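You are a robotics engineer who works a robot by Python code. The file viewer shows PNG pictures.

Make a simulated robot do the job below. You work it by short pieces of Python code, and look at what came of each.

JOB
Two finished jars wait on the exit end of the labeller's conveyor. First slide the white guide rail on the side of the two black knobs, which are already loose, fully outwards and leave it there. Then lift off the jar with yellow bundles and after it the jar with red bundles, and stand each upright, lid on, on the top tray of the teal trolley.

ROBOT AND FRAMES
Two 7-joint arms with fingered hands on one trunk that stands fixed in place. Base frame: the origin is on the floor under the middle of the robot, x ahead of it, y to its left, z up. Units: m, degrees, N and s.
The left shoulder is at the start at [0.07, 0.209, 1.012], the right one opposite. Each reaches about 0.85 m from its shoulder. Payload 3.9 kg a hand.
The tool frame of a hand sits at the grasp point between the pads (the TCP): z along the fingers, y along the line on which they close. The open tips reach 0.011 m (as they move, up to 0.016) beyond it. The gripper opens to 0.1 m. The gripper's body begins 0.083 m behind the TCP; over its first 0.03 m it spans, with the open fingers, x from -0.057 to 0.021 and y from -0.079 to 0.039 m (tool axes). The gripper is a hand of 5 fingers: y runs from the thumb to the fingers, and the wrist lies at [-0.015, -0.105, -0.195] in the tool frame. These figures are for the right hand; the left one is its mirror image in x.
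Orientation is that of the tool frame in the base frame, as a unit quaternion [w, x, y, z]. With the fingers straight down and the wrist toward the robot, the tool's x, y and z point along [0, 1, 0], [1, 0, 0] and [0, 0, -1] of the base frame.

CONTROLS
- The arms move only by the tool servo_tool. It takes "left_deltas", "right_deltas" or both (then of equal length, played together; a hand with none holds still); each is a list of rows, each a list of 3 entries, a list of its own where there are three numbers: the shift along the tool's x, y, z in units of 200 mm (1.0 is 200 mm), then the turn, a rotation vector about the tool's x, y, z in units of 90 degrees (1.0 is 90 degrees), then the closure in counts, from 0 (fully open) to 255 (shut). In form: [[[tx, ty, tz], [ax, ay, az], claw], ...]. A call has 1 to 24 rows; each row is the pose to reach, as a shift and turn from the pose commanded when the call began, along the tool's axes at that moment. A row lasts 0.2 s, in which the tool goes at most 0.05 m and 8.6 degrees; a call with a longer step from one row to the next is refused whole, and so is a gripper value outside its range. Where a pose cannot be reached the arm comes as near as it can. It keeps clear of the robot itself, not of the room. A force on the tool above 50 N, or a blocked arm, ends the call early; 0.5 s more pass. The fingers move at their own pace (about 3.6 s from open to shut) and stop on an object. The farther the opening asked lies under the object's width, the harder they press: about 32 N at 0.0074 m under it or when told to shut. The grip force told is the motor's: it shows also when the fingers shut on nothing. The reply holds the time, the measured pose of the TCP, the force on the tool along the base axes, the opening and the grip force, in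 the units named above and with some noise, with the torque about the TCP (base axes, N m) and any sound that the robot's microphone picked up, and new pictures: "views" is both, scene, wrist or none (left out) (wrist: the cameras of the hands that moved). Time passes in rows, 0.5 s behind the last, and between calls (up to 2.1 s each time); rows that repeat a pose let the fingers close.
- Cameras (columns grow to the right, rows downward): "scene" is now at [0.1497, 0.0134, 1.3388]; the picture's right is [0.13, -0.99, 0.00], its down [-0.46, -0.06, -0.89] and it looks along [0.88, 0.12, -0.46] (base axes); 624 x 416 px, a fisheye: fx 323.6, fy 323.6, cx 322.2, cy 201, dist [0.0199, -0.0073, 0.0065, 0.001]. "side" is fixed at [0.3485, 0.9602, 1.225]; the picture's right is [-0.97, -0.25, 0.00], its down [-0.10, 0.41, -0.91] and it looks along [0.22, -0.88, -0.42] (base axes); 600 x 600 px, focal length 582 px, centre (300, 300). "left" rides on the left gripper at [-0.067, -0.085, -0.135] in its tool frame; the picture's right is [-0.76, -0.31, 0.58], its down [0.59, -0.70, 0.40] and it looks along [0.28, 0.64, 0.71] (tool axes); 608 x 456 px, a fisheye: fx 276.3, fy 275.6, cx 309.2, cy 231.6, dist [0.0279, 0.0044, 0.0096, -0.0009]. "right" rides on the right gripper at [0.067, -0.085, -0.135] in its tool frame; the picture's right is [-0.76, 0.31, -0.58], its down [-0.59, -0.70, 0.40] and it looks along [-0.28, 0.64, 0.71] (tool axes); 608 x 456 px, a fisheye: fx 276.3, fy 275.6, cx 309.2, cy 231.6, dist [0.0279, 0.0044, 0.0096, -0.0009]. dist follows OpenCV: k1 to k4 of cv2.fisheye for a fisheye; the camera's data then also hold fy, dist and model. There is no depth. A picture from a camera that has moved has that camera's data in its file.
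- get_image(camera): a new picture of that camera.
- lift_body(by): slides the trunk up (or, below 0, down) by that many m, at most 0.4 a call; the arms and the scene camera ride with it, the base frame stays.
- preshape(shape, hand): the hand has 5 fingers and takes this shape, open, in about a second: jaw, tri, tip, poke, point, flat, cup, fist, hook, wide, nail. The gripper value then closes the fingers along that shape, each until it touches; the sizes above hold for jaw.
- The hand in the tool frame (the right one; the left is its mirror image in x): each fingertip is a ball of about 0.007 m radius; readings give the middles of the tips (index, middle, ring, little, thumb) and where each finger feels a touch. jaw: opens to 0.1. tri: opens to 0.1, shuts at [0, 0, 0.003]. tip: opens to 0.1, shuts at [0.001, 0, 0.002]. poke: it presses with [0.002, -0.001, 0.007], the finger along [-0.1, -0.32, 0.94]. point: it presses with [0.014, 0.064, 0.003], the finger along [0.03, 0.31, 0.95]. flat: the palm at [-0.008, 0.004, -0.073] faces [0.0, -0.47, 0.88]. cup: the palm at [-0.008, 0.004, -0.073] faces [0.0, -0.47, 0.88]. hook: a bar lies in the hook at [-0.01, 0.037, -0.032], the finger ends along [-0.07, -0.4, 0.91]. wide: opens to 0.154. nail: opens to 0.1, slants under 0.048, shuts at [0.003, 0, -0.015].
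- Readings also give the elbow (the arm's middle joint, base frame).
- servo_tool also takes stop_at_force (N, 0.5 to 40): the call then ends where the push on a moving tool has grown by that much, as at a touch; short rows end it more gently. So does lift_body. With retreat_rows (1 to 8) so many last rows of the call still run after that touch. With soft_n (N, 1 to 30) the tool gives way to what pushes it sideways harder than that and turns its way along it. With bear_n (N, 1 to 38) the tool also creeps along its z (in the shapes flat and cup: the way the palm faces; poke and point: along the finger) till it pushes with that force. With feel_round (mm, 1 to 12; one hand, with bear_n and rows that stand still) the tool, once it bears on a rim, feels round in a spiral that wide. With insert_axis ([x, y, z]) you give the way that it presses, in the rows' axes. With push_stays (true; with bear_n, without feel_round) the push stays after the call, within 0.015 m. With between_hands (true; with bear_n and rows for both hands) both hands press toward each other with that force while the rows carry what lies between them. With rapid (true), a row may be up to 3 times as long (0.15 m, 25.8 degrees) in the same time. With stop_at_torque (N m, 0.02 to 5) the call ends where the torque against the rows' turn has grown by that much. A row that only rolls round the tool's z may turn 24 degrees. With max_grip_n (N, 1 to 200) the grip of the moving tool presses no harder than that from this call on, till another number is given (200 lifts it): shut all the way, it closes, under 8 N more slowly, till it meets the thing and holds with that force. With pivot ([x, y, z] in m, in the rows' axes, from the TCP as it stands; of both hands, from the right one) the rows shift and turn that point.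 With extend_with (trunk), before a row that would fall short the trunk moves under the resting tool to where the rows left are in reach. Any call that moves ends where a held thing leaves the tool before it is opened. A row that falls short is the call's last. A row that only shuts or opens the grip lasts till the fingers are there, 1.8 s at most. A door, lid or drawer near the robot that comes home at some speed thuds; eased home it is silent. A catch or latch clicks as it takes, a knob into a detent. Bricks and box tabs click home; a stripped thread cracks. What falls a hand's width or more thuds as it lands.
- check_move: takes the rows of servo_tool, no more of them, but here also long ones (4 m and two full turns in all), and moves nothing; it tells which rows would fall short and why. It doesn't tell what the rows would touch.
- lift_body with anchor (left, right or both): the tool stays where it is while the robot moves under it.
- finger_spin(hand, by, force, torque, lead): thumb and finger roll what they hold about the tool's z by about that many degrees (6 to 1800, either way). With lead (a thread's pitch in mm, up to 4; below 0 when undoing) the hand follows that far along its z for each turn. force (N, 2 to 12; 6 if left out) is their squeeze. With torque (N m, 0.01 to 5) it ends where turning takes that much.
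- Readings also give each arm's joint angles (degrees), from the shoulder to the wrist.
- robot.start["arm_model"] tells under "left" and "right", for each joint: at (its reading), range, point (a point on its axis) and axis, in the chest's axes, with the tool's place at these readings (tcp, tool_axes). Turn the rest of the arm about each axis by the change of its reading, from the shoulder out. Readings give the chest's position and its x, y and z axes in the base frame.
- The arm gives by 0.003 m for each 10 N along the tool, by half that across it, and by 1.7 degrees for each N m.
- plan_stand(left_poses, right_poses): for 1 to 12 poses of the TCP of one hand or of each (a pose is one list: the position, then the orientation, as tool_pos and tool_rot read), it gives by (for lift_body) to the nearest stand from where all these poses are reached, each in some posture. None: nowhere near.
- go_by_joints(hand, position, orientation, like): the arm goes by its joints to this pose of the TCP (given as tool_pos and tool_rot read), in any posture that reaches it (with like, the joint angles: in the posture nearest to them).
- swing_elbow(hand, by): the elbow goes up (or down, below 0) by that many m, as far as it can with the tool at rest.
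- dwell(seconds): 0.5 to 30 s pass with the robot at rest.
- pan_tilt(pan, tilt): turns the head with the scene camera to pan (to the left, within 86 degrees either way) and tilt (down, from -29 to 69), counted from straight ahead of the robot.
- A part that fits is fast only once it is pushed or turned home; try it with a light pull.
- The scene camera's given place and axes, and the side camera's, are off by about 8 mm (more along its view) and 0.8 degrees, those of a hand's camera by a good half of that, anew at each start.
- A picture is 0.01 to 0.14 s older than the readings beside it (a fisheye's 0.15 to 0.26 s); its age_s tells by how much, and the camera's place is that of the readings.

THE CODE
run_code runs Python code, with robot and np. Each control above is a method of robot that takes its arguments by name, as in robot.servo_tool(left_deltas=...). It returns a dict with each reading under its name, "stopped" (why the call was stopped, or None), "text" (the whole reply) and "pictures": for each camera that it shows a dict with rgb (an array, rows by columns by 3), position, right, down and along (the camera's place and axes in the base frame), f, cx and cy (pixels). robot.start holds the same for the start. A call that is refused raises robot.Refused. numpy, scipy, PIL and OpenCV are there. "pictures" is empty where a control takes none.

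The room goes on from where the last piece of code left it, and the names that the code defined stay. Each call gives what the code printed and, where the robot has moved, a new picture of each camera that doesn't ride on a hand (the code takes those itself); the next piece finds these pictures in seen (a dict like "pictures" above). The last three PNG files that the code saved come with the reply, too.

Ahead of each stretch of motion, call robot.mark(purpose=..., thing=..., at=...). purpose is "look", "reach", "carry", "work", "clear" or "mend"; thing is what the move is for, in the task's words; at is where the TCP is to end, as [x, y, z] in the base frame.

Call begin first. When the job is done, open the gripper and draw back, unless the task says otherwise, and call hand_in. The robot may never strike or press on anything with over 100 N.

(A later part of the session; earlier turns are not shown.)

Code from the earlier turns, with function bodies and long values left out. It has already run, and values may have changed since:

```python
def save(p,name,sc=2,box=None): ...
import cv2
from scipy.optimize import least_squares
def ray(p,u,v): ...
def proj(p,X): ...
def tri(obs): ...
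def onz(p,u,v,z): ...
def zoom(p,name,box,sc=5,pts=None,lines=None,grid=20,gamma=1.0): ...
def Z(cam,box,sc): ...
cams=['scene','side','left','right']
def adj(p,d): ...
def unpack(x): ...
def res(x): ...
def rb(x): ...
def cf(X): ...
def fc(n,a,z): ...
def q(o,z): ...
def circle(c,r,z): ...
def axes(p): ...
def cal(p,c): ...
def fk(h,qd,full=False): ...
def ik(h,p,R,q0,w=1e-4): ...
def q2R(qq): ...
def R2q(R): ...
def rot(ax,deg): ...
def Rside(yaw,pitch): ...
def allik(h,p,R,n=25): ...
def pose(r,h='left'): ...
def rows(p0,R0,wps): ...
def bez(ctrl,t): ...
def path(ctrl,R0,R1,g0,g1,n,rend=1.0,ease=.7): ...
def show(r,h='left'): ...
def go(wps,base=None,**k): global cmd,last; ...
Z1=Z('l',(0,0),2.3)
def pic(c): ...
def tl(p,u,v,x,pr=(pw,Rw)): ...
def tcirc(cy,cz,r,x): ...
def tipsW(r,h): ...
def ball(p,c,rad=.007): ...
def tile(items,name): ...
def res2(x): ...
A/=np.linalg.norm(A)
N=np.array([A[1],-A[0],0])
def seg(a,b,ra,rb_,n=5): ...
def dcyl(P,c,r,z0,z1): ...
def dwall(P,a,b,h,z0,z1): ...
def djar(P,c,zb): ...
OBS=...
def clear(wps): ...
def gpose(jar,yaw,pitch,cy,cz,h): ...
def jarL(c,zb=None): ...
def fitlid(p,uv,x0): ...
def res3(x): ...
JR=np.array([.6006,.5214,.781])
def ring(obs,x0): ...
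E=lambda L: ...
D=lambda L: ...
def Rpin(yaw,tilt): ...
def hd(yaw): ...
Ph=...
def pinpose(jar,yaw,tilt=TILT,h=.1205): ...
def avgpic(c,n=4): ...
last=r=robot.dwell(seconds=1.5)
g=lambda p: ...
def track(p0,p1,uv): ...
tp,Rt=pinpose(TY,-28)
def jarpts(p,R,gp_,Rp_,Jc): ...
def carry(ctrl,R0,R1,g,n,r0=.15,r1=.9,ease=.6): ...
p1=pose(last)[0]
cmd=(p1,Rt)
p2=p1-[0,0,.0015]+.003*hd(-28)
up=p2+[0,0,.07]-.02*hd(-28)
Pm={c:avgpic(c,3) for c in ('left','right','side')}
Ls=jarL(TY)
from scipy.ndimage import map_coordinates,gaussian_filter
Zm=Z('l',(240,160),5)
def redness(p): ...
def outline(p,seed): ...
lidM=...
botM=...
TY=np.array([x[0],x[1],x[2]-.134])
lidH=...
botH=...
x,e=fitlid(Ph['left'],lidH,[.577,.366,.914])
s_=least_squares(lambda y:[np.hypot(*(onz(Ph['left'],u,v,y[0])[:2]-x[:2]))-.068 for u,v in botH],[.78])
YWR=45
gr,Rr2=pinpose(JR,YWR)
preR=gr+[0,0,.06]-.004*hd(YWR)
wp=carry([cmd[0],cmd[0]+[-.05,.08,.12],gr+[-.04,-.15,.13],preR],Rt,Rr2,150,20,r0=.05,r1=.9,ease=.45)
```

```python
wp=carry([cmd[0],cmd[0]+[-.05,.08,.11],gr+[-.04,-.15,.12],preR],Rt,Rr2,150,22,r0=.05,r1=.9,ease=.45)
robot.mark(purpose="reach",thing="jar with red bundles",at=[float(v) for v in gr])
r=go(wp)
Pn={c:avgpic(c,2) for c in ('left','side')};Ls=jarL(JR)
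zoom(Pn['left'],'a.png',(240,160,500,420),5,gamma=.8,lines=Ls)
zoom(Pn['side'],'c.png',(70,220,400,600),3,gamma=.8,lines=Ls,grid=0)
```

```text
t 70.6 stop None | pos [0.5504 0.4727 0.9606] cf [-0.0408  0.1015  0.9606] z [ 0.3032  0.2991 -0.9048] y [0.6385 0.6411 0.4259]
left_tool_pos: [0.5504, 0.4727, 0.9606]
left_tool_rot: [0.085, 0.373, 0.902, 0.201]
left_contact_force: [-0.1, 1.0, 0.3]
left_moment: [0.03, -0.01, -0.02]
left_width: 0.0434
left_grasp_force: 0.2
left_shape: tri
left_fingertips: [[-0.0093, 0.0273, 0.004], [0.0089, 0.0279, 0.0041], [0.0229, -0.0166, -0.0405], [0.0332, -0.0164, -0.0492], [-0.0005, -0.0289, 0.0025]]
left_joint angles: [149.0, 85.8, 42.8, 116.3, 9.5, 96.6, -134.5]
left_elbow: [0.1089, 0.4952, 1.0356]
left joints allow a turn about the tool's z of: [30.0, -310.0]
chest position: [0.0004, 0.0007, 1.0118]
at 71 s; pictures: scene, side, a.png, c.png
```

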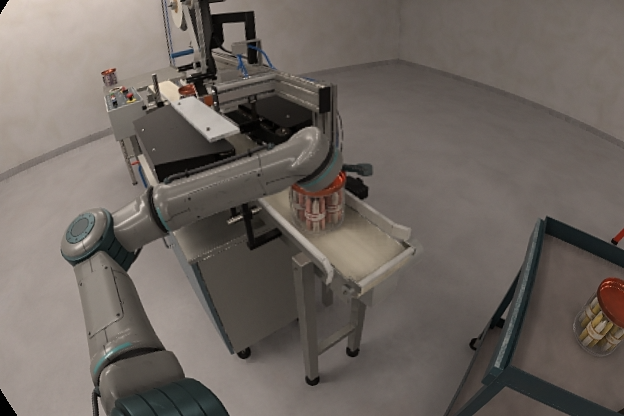

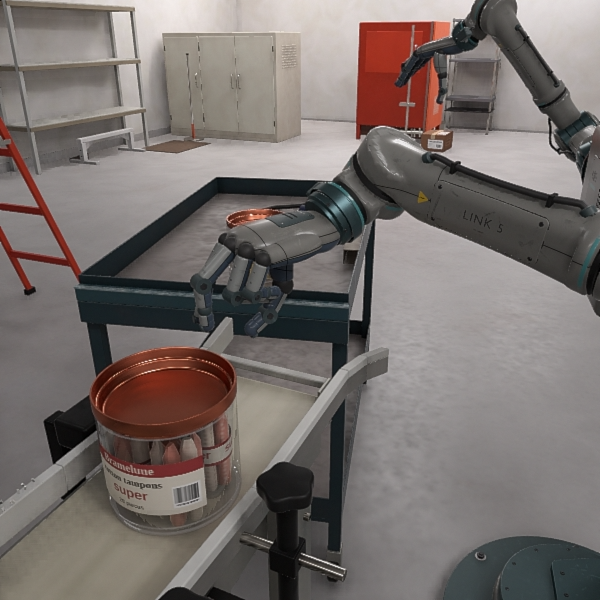

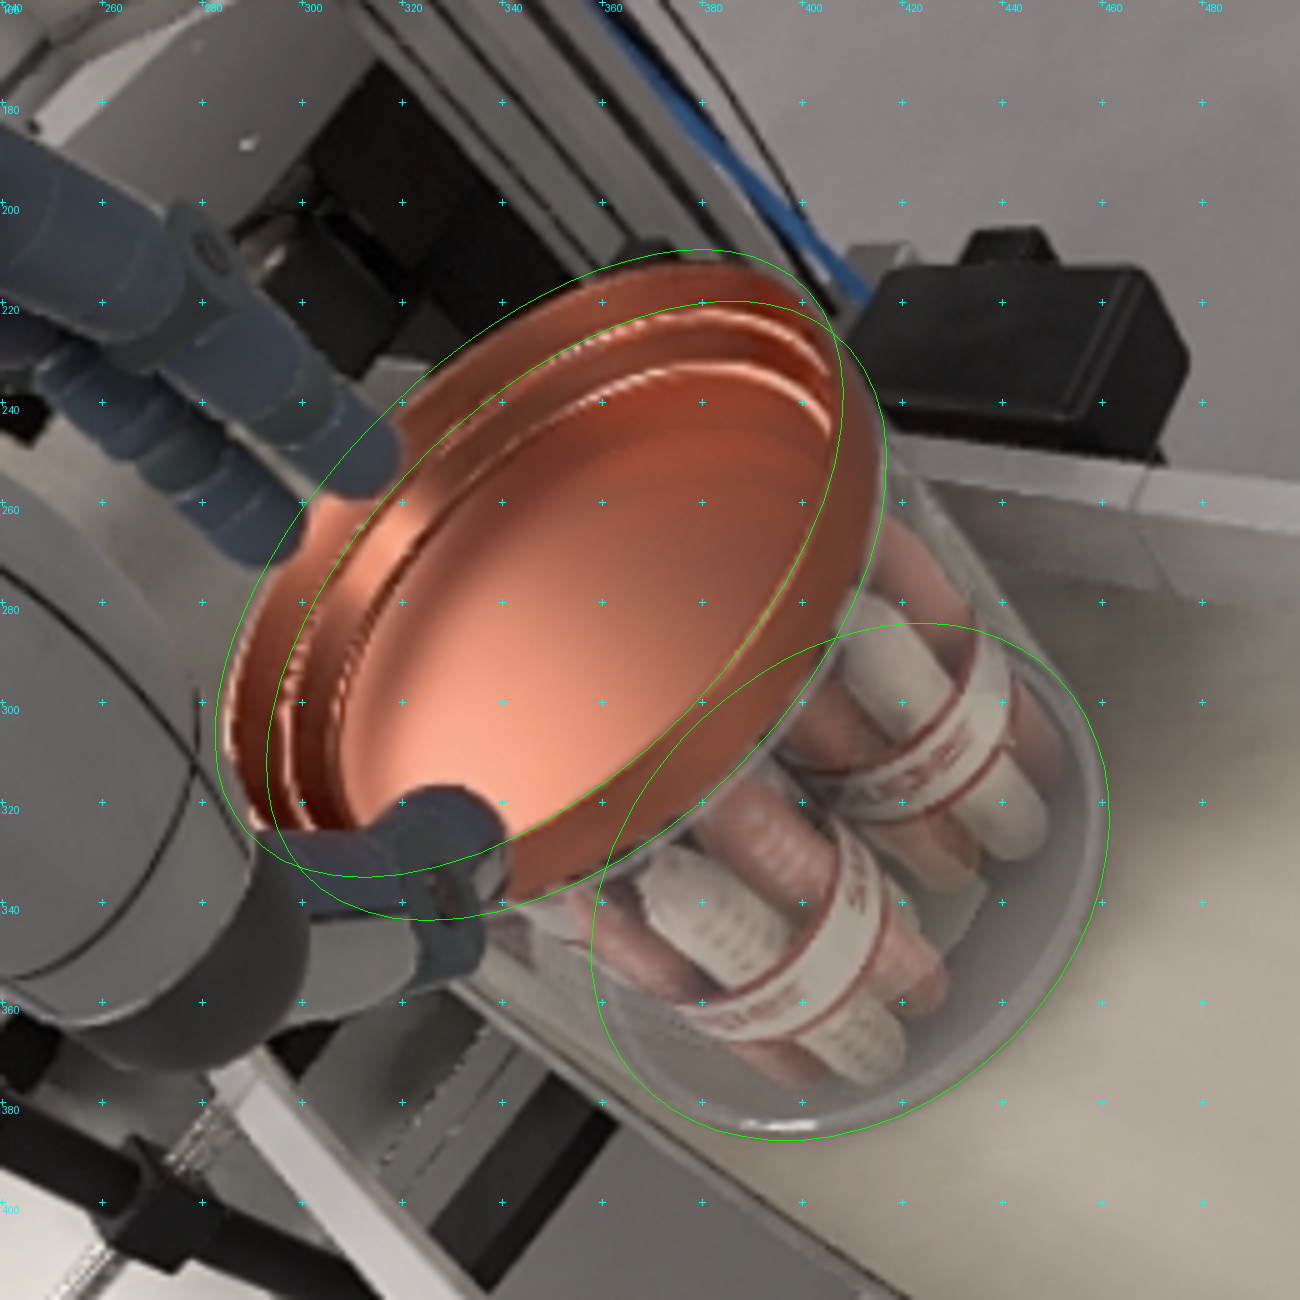

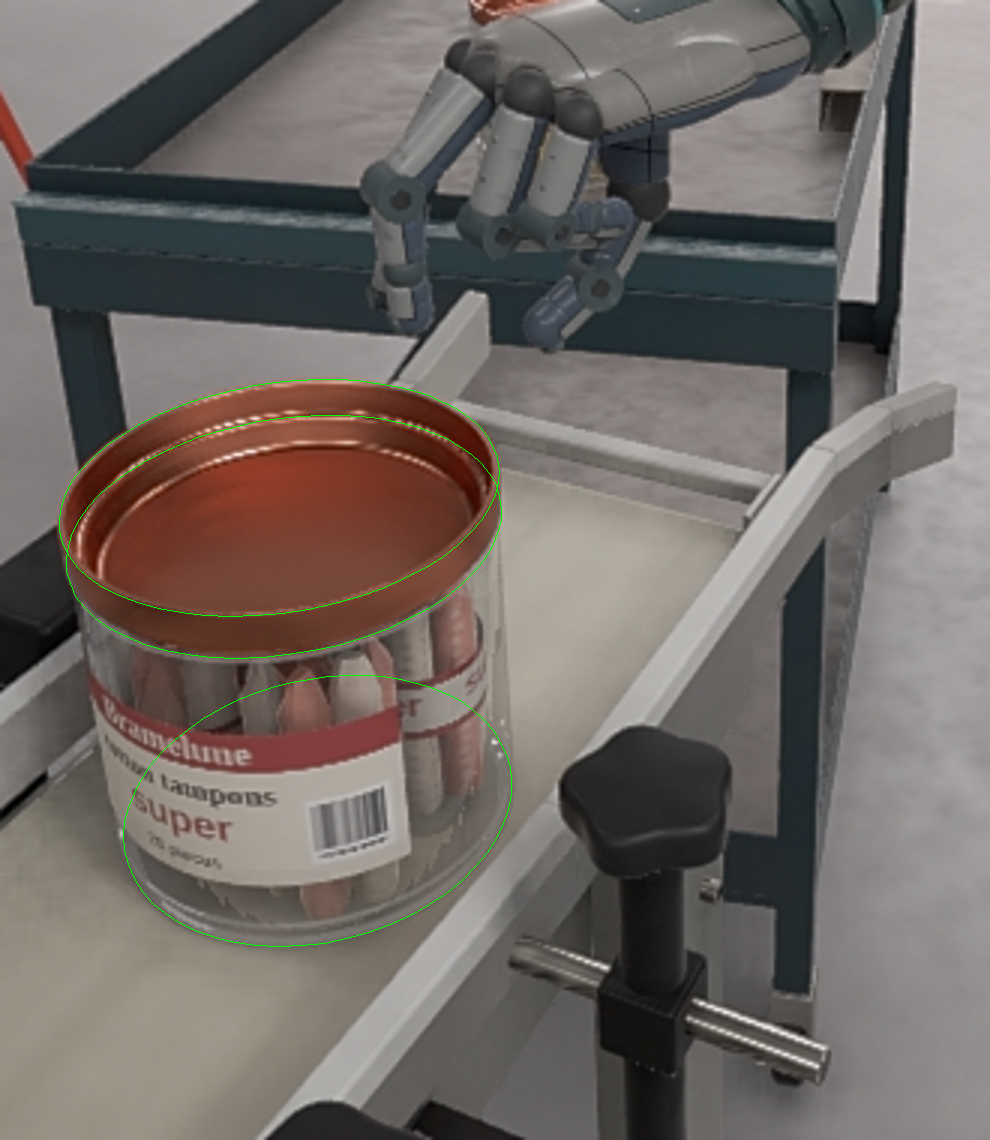

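```python
wp=path([cmd[0],gr+[0,0,.03],gr],Rr2,Rr2,150,165,5)+[(gr,Rr2,255)]*3
r=go(wp,max_grip_n=25)
Po={c:avgpic(c,2) for c in ('left','side')}
zoom(Po['left'],'a.png',(265,160,460,385),6,gamma=.8)
zoom(Po['side'],'c.png',(70,290,300,550),5,gamma=.8,lines=Ls,grid=0)
T=tipsW(r,'left');print(T,np.hypot(*(T[:,:2]-JR[:2]).T))
```

```text
t 77.7 stop None | pos [0.5535 0.4739 0.9002] cf [-0.038   0.1033  0.9002] z [ 0.2986  0.2907 -0.909 ] y [0.6438 0.6418 0.4167]
left_tool_pos: [0.5535, 0.4739, 0.9002]
left_tool_rot: [0.084, 0.375, 0.902, 0.196]
left_contact_force: [1.0, -0.6, 0.8]
left_mean force: [0.32, -0.23, 0.07]
left_moment: [-0.22, 0.06, -0.02]
left_width: 0.0111
left_grasp_force: 25.4
left_shape: tri
left_fingertips: [[-0.0078, 0.0151, 0.0029], [0.0101, 0.015, 0.0028], [0.0229, -0.0189, -0.0549], [0.032, -0.0165, -0.0622], [0.0005, -0.007, 0.0016]]
left_touch: [[-0.0098, 0.0126, -0.0061], [0.0108, 0.0105, 0.0012], -, -, [0.0001, -0.0019, 0.003]]
left_joint angles: [144.2, 87.4, 38.5, 117.1, 5.8, 90.9, -125.9]
left_elbow: [0.1066, 0.4924, 1.0239]
left joints allow a turn about the tool's z of: [40.0, -300.0]
chest position: [0.0004, 0.0007, 1.0118]
[[0.5696 0.4789 0.9039]
 [0.5569 0.4915 0.9039]
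 [0.5088 0.4621 0.9421]
 [0.5018 0.4679 0.9497]
 [0.5491 0.4702 0.8958]] [0.0526 0.053  0.1093 0.1124 0.0726]
at 78 s; pictures: scene, side, a.png, c.png
```

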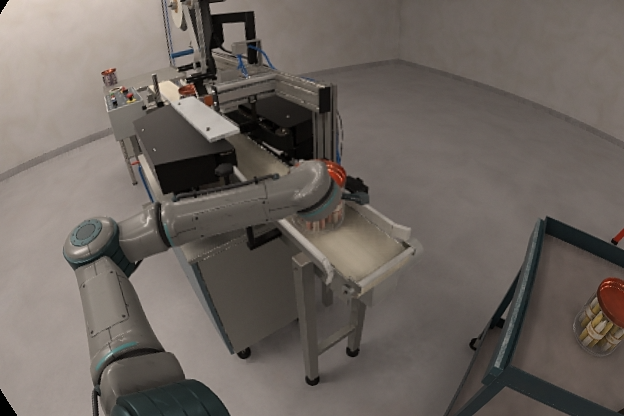

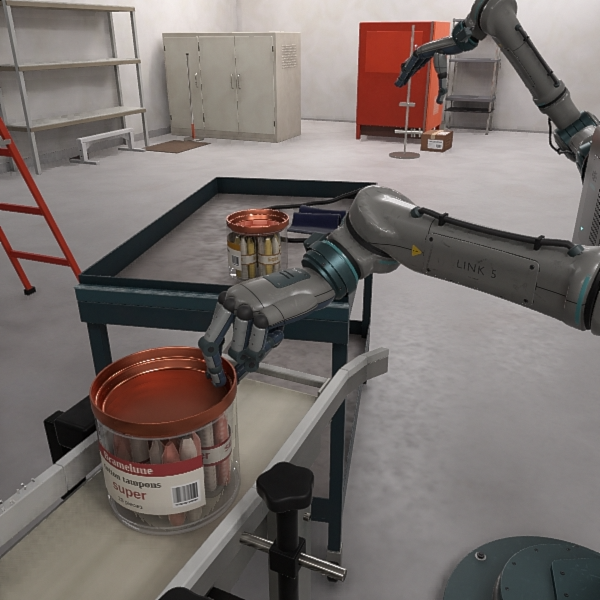

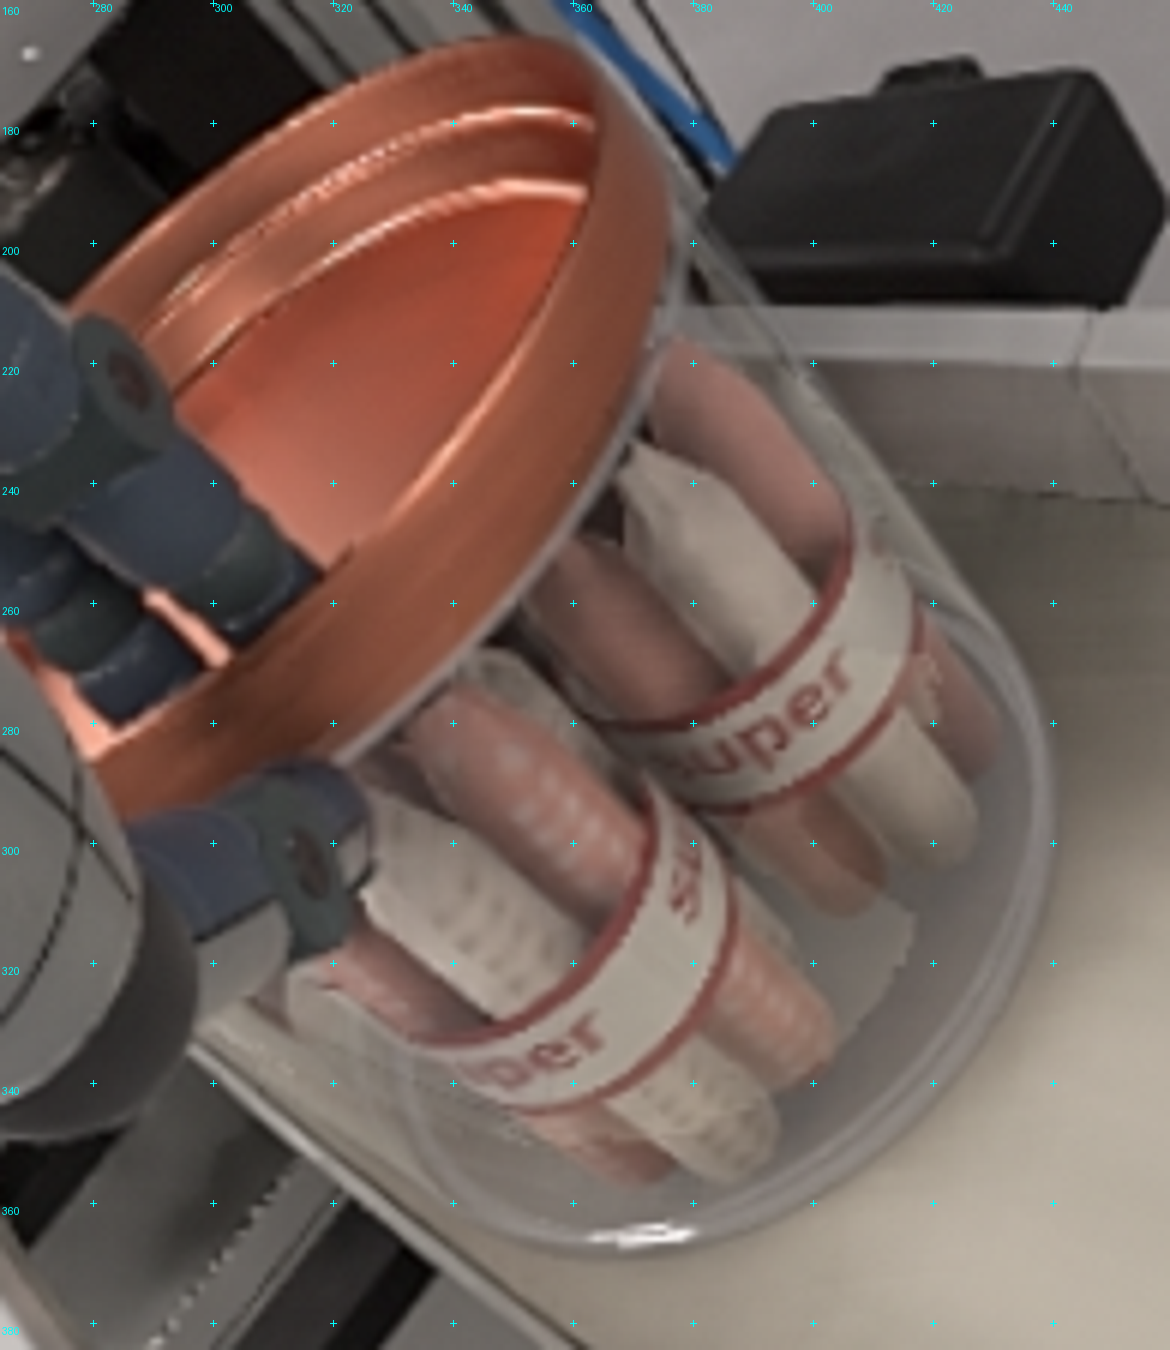

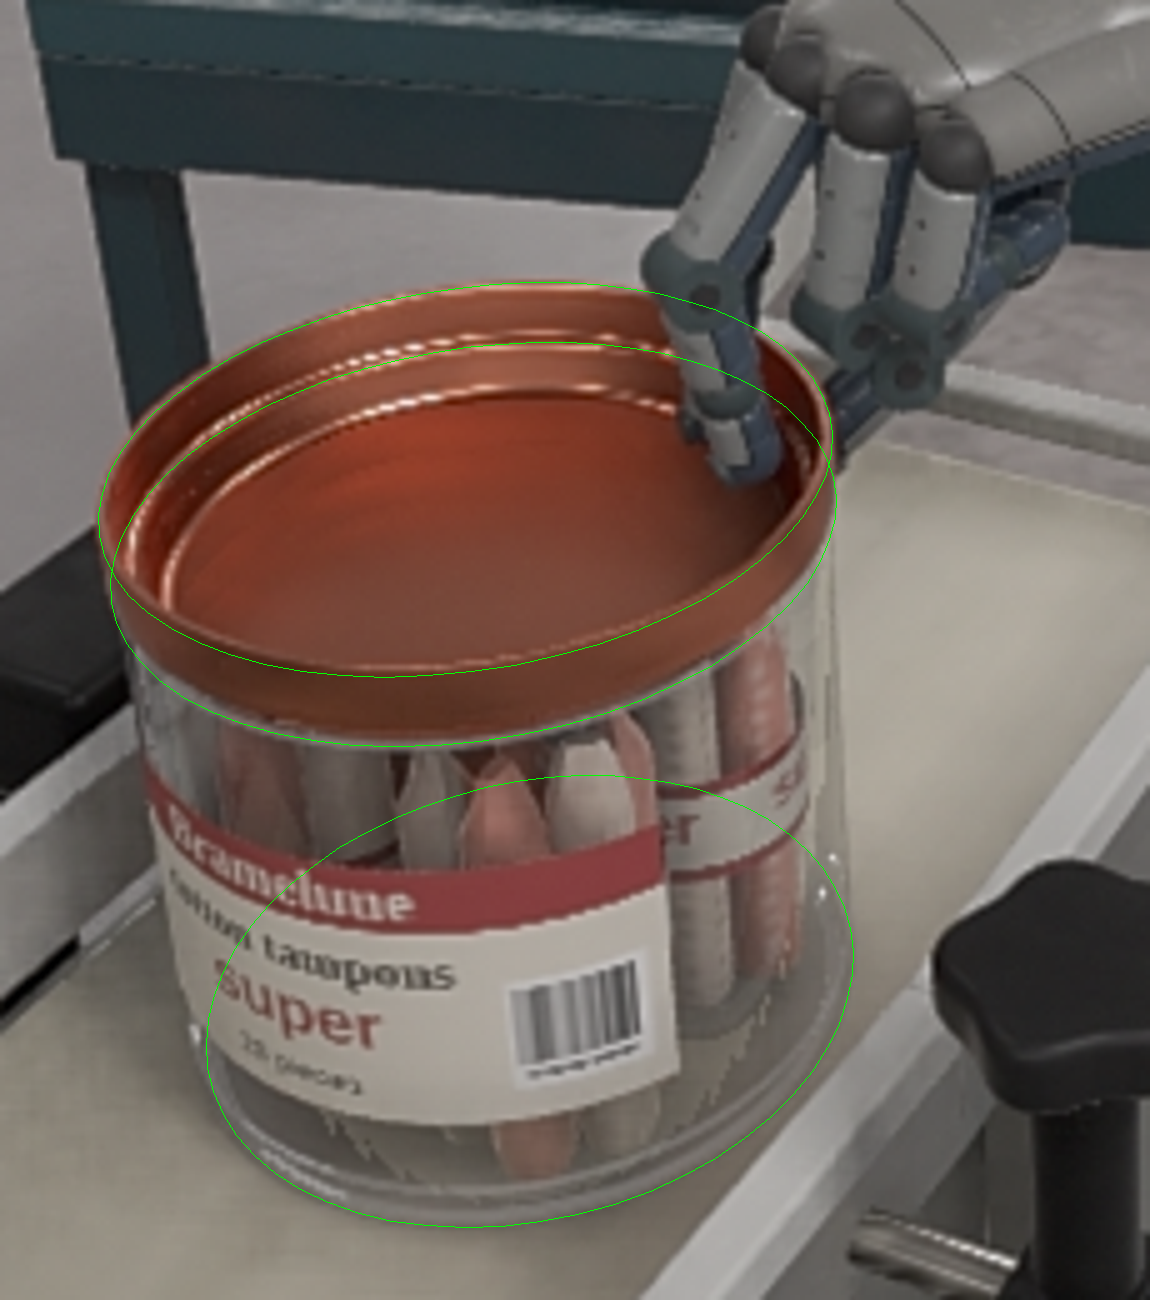

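```python
TR=np.array([.618,-.135,.715]);YT=-24
tp2,Rt2=pinpose(TR,YT)
robot.mark(purpose="carry",thing="jar with red bundles",at=[float(v) for v in tp2])
pl2=gr+[0,0,.03]-.005*N
wp=path([gr,pl2],Rr2,Rr2,255,255,4,ease=.5);wp+=[wp[-1]]*2
r=go(wp)
Pp={c:avgpic(c,2) for c in ('left','side')}
zoom(Pp['left'],'a.png',(265,160,460,385),6,gamma=.8)
zoom(Pp['side'],'c.png',(70,270,300,550),4.5,gamma=.8,lines=jarL(JR+pl2-gr),grid=0)
print(np.linalg.norm((TR-TY)[:2]))
```

```text
t 79.9 stop None | pos [0.5495 0.4754 0.9315] cf [-0.0422  0.104   0.9315] z [ 0.297   0.2934 -0.9087] y [0.6421 0.643  0.4175]
left_tool_pos: [0.5495, 0.4754, 0.9315]
left_tool_rot: [0.083, 0.374, 0.903, 0.197]
left_contact_force: [0.1, -0.4, -2.6]
left_mean force: [-0.02, -0.03, -2.33]
left_moment: [-0.13, 0.09, 0.01]
left_width: 0.0102
left_grasp_force: 24.9
left_shape: tri
left_fingertips: [[-0.007, 0.0119, 0.0024], [0.012, 0.0122, 0.0029], [0.0229, -0.0189, -0.0549], [0.032, -0.0165, -0.0622], [0.0017, -0.0051, 0.0009]]
left_touch: [[-0.0093, 0.0101, -0.0058], [0.0117, 0.008, 0.0013], -, -, [0.0008, -0.0012, 0.003]]
left_joint angles: [147.1, 87.8, 40.8, 117.1, 7.6, 94.1, -131.6]
left_elbow: [0.1042, 0.4954, 1.025]
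left joints allow a turn about the tool's z of: [30.0, -300.0]
chest position: [0.0007, 0.0009, 1.0118]
heard: pop
0.1775144855745956
at 80 s; pictures: scene, side, a.png, c.png
```

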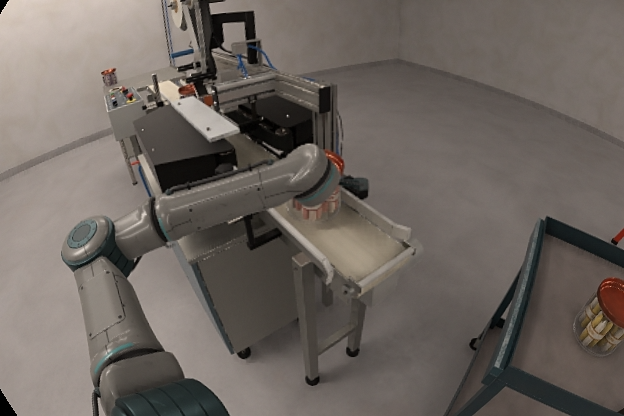

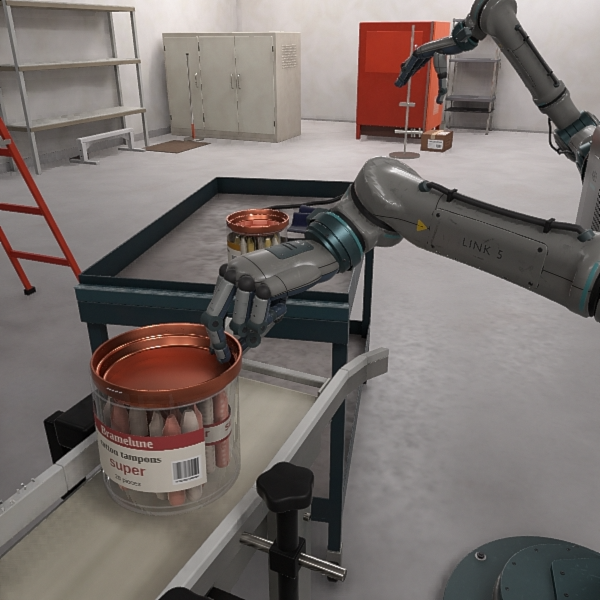

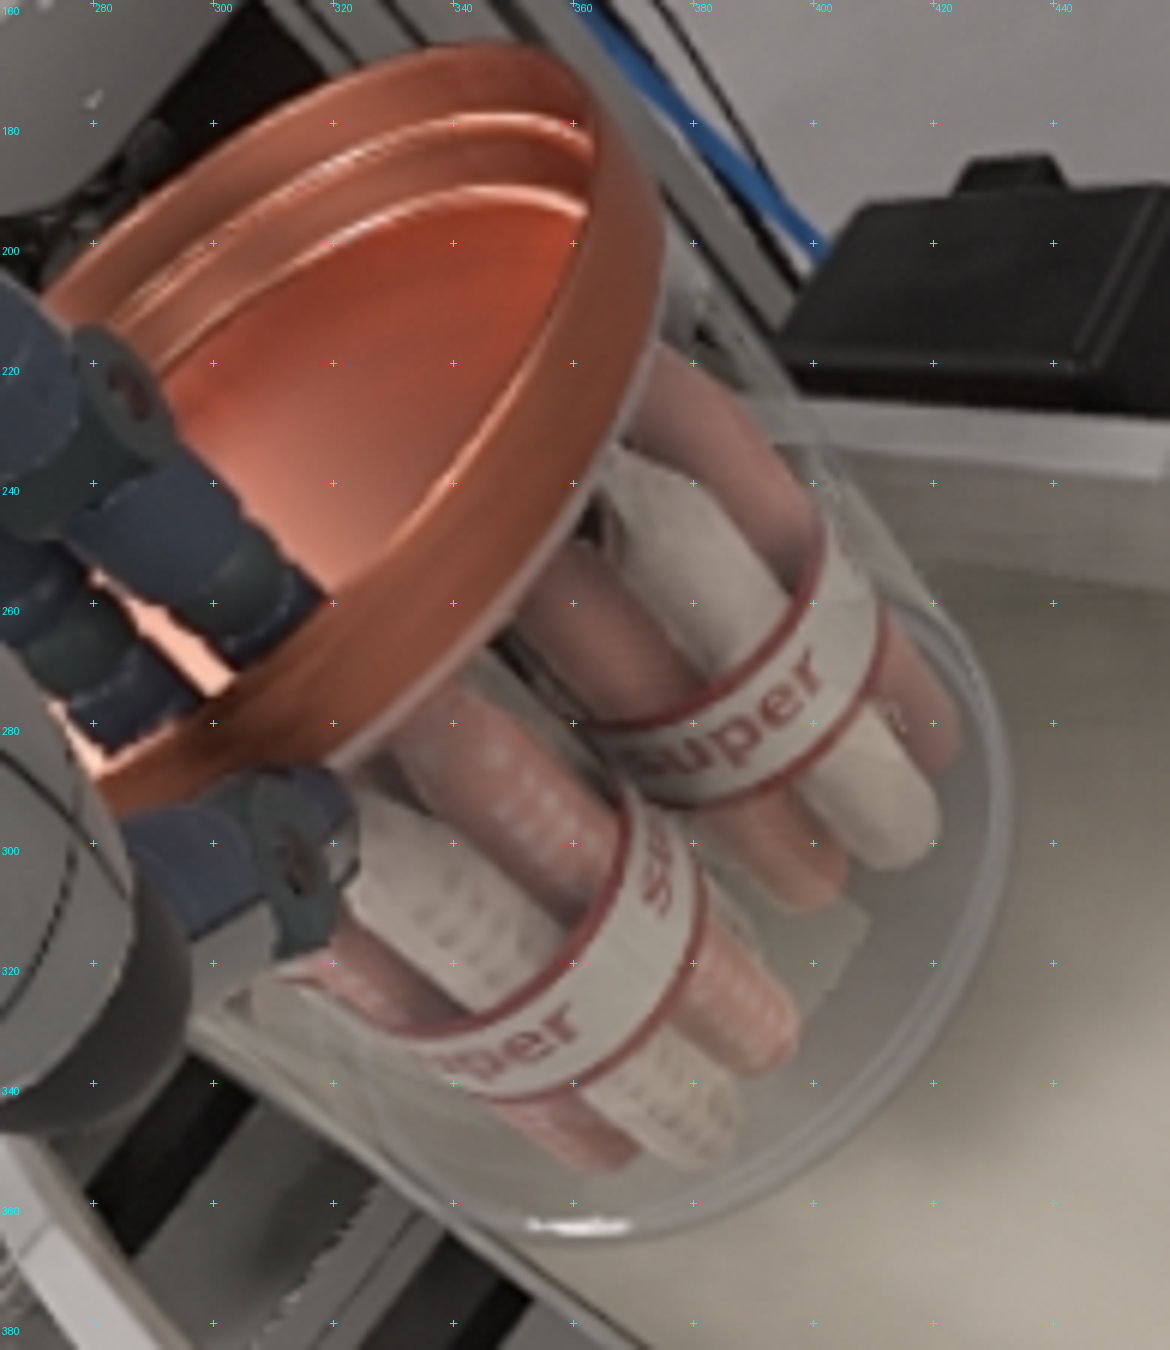

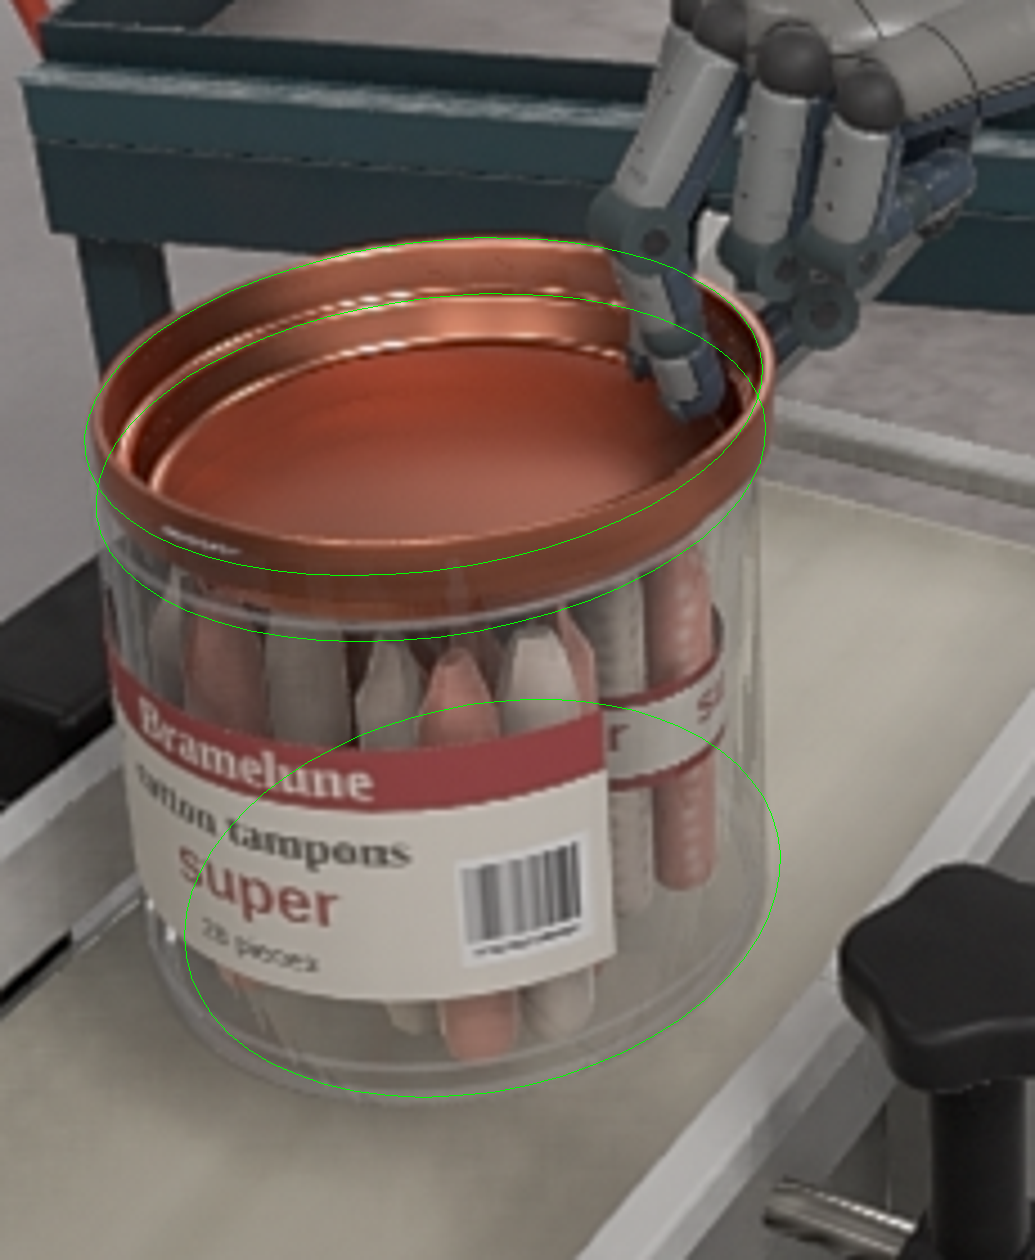

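```python
JY=TY.copy()
tp2,Rt2=pinpose(TR,YT,tilt=21.5)
wp=carry([pl2,pl2+[0,0,.15]-.04*N-.02*A,pl2+[0,0,.09]-.25*A-.02*N,tp2+[-.03,.13,.16],tp2+[0,0,.14],tp2+[0,0,.014]],Rr2,Rt2,255,24,r0=.17,r1=.88,ease=.45)
print(np.round([np.linalg.norm(wp[i+1][0]-wp[i][0]) for i in range(23)],3))
ok=True
for i,(p,R,_) in enumerate(wp):
    P=jarpts(p,R,gr,Rpin(YWR,21.5),JR);d={k:round(float(f(P).min()),3) for k,f in OBS.items() if k!='R' and f(P).min()<.04}
    if d:print(i,d)
    if d and min(d.values())<.004: ok=False
ck=robot.check_move(left_deltas=rows(*cmd,wp))['text'];print(ck)
if ok and 'every row' in ck:
    r=go(wp)
    Pq={c:avgpic(c,2) for c in cams};Ls=jarL(TR+[0,0,.014])
    zoom(Pq['left'],'a.png',(200,110,560,440),3.5,gamma=.8,lines=Ls)
    zoom(Pq['right'],'b.png',(0,95,160,300),6,gamma=.8,lines=Ls)
    zoom(Pq['side'],'c.png',(210,180,370,320),7,gamma=.8,lines=Ls)
```

```text
[0.02  0.021 0.022 0.025 0.029 0.033 0.037 0.041 0.043 0.044 0.044 0.043
 0.041 0.038 0.035 0.031 0.027 0.024 0.021 0.019 0.018 0.017 0.015]
0 {'far': 0.007, 'belt': 0.029}
1 {'near': 0.036, 'far': 0.011}
2 {'near': 0.033, 'far': 0.017}
3 {'near': 0.036, 'far': 0.028}
4 {'far': 0.037}
10 {'far': 0.039}
18 {'trayL': 0.034}
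19 {'trayL': 0.019, 'trayN': 0.031}
20 {'trayL': 0.018, 'trayN': 0.025}
21 {'trayL': 0.024, 'trayN': 0.026}
22 {'Y': 0.04, 'trayL': 0.027, 'trayN': 0.027}
23 {'trayL': 0.028, 'trayN': 0.027}
every row is in reach
left fingertips at the last pose, as now bent (base frame): [[0.566, -0.119, 0.85], [0.574, -0.102, 0.851], [0.533, -0.071, 0.893], [0.536, -0.063, 0.9], [0.555, -0.104, 0.846]]
t 85.5 stop None | pos [ 0.5599 -0.1069  0.8487] cf [ 0.0723 -0.467   0.8487] z [ 0.3359 -0.1448 -0.9307] y [ 0.851  -0.3769  0.3658]
left_tool_pos: [0.5599, -0.1069, 0.8487]
left_tool_rot: [0.155, 0.823, 0.536, 0.103]
left_contact_force: [-0.4, 0.3, -2.7]
left_moment: [0.07, 0.13, -0.01]
left_width: 0.0089
left_grasp_force: 25.0
left_shape: tri
left_fingertips: [[-0.0079, 0.0118, 0.0033], [0.0112, 0.0119, 0.0026], [0.0229, -0.0189, -0.0549], [0.032, -0.0165, -0.0622], [0.0006, -0.0057, 0.0016]]
left_touch: [[-0.0102, 0.0097, -0.0048], [0.0124, 0.007, 0.0013], -, -, [-0.0007, -0.0014, 0.0024]]
left_joint angles: [108.5, 21.8, 69.4, 109.0, 21.7, 63.6, -107.3]
left_elbow: [0.3393, 0.2912, 1.0897]
left joints allow a turn about the tool's z of: [40.0, -360.0]
chest position: [0.0001, -0.0003, 1.0111]
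at 86 s; pictures: scene, side, a.png, b.png, c.png
```

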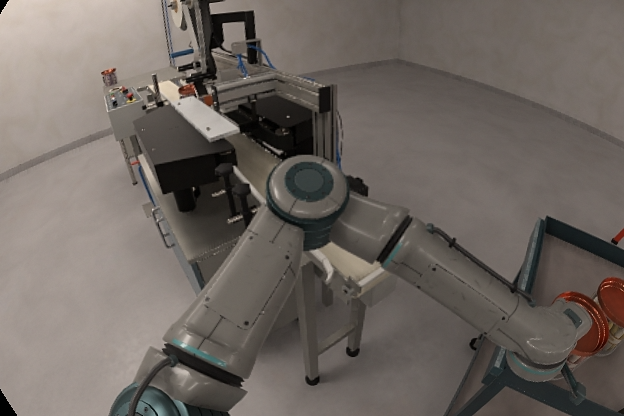

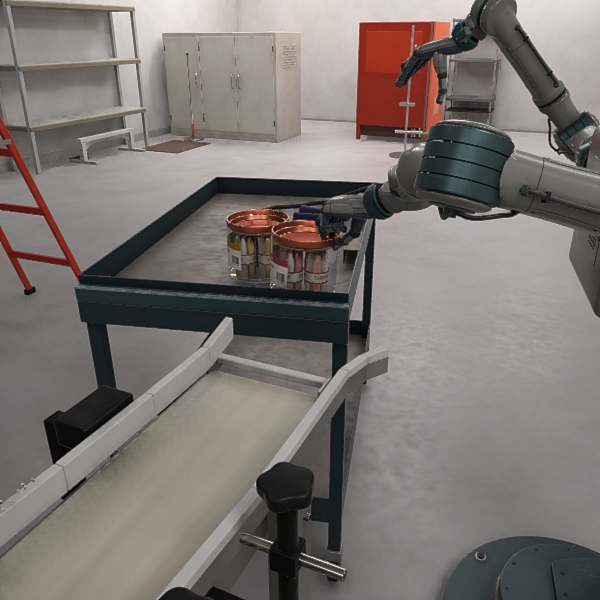

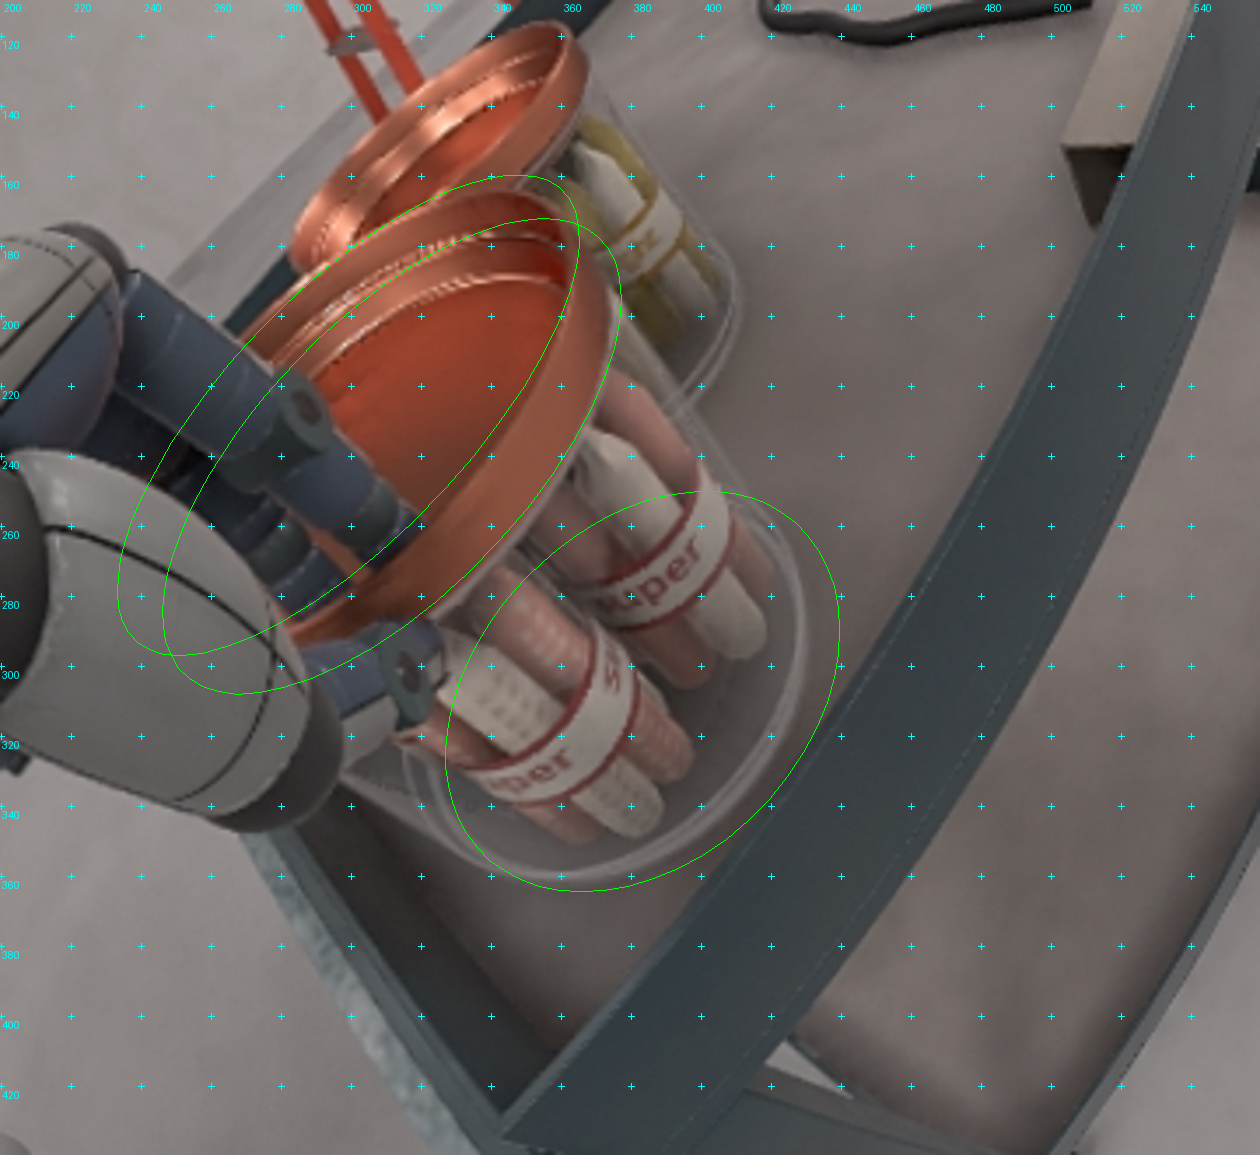

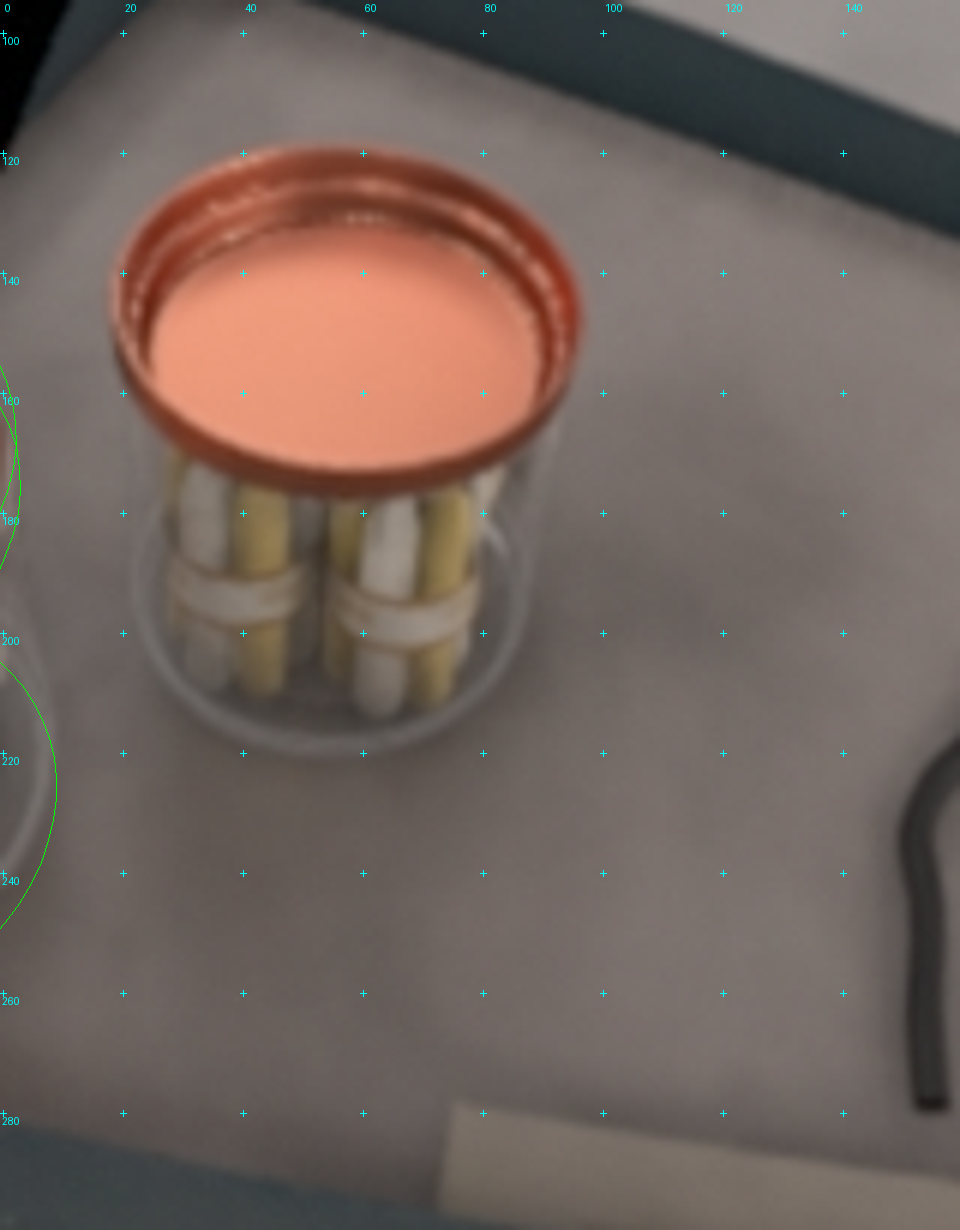

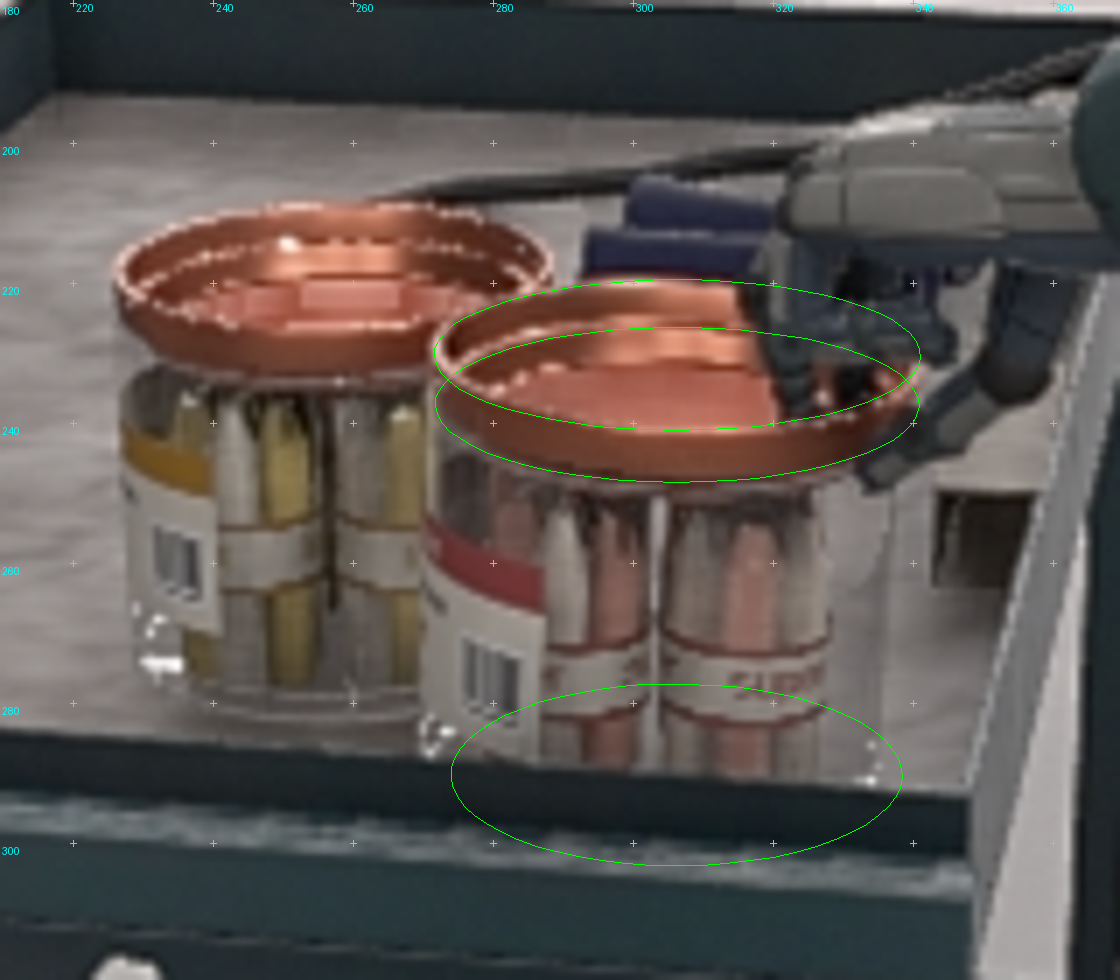

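```python
p1=cmd[0].copy();Rt3=Rpin(YT,19)
wp=[(p1-[0,0,.003*i],Rpin(YT,21.5-2.5*min(1,i/3)),255) for i in range(1,9)]
r=go(wp,stop_at_force=3.5)
if r['stopped'] and 'force' in r['stopped'] and r['left_tool_pos'][2]<.840:
    p1=pose(last)[0];cmd=(p1,Rt3)
    p2=p1-[0,0,.0015]+.003*hd(YT)
    up=p2+[0,0,.075]-.02*hd(YT)
    robot.mark(purpose="clear",thing="jar with red bundles",at=[float(v) for v in up])
    wp=[(p2,Rt3,238),(p2+.003*hd(YT),Rt3,228),(p2+.003*hd(YT),Rt3,150)]+path([p2+.003*hd(YT),p2+[0,0,.05],up],Rt3,Rt3,150,150,5,ease=.5)
    r=go(wp)
Ps={c:avgpic(c,3) for c in ('left','side')};Ls=jarL(TR)
zoom(Ps['left'],'a.png',(240,130,500,420),4.5,gamma=.8)
zoom(Ps['side'],'c.png',(210,180,370,320),7,gamma=.8)
```

```text
t 87.8 stop stopped in row 6 (left hand): the force on the tool changed by as much as was asked; the commanded pose now lies on the row's line, as far along as the tool got | pos [ 0.5579 -0.1081  0.837 ] cf [ 0.0706 -0.4685  0.837 ] z [ 0.2967 -0.1391 -0.9448] y [ 0.8624 -0.386   0.3277]
left_tool_pos: [0.5579, -0.1081, 0.837]
left_tool_rot: [0.141, 0.828, 0.536, 0.088]
left_contact_force: [0.0, 0.1, -1.4]
left_moment: [0.0, 0.15, 0.02]
left_width: 0.0089
left_grasp_force: 24.5
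left_shape: tri
left_fingertips: [[-0.0081, 0.0096, 0.0032], [0.0099, 0.0128, 0.0019], [0.0229, -0.0189, -0.0549], [0.032, -0.0165, -0.0622], [0.0006, -0.006, 0.0026]]
left_touch: [[-0.0103, 0.0078, -0.0043], [0.0108, 0.0078, 0.0008], -, -, [0.0005, -0.0011, 0.004]]
left_joint angles: [107.4, 21.3, 69.3, 107.5, 24.5, 62.1, -108.8]
left_elbow: [0.3382, 0.2875, 1.0861]
left joints allow a turn about the tool's z of: [40.0, -360.0]
chest position: [-0.0002, -0.0001, 1.0113]
stopped in row 6 (left hand): the force on the tool changed by as much as was asked; the commanded pose now lies on the row's line, as far along as the tool got
t 90.7 stop None | pos [ 0.5423 -0.1006  0.9103] cf [ 0.0539 -0.464   0.9103] z [ 0.2954 -0.1331 -0.9461] y [ 0.8632 -0.3872  0.324 ]
left_tool_pos: [0.5423, -0.1006, 0.9103]
left_tool_rot: [0.138, 0.828, 0.536, 0.089]
left_contact_force: [1.1, 0.0, 0.4]
left_moment: [0.0, 0.0, -0.03]
left_width: 0.0418
left_grasp_force: 0.1
left_shape: tri
left_fingertips: [[-0.0085, 0.0275, 0.0042], [0.0091, 0.0283, 0.004], [0.023, -0.0174, -0.0407], [0.0334, -0.0159, -0.0488], [-0.0011, -0.0289, 0.0043]]
left_joint angles: [115.7, 24.3, 73.7, 110.8, 35.7, 65.2, -116.2]
left_elbow: [0.3194, 0.302, 1.1261]
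left joints allow a turn about the tool's z of: [40.0, -360.0]
chest position: [-0.0003, 0.0, 1.0122]
heard: snap
at 91 s; pictures: scene, side, a.png, c.png
```

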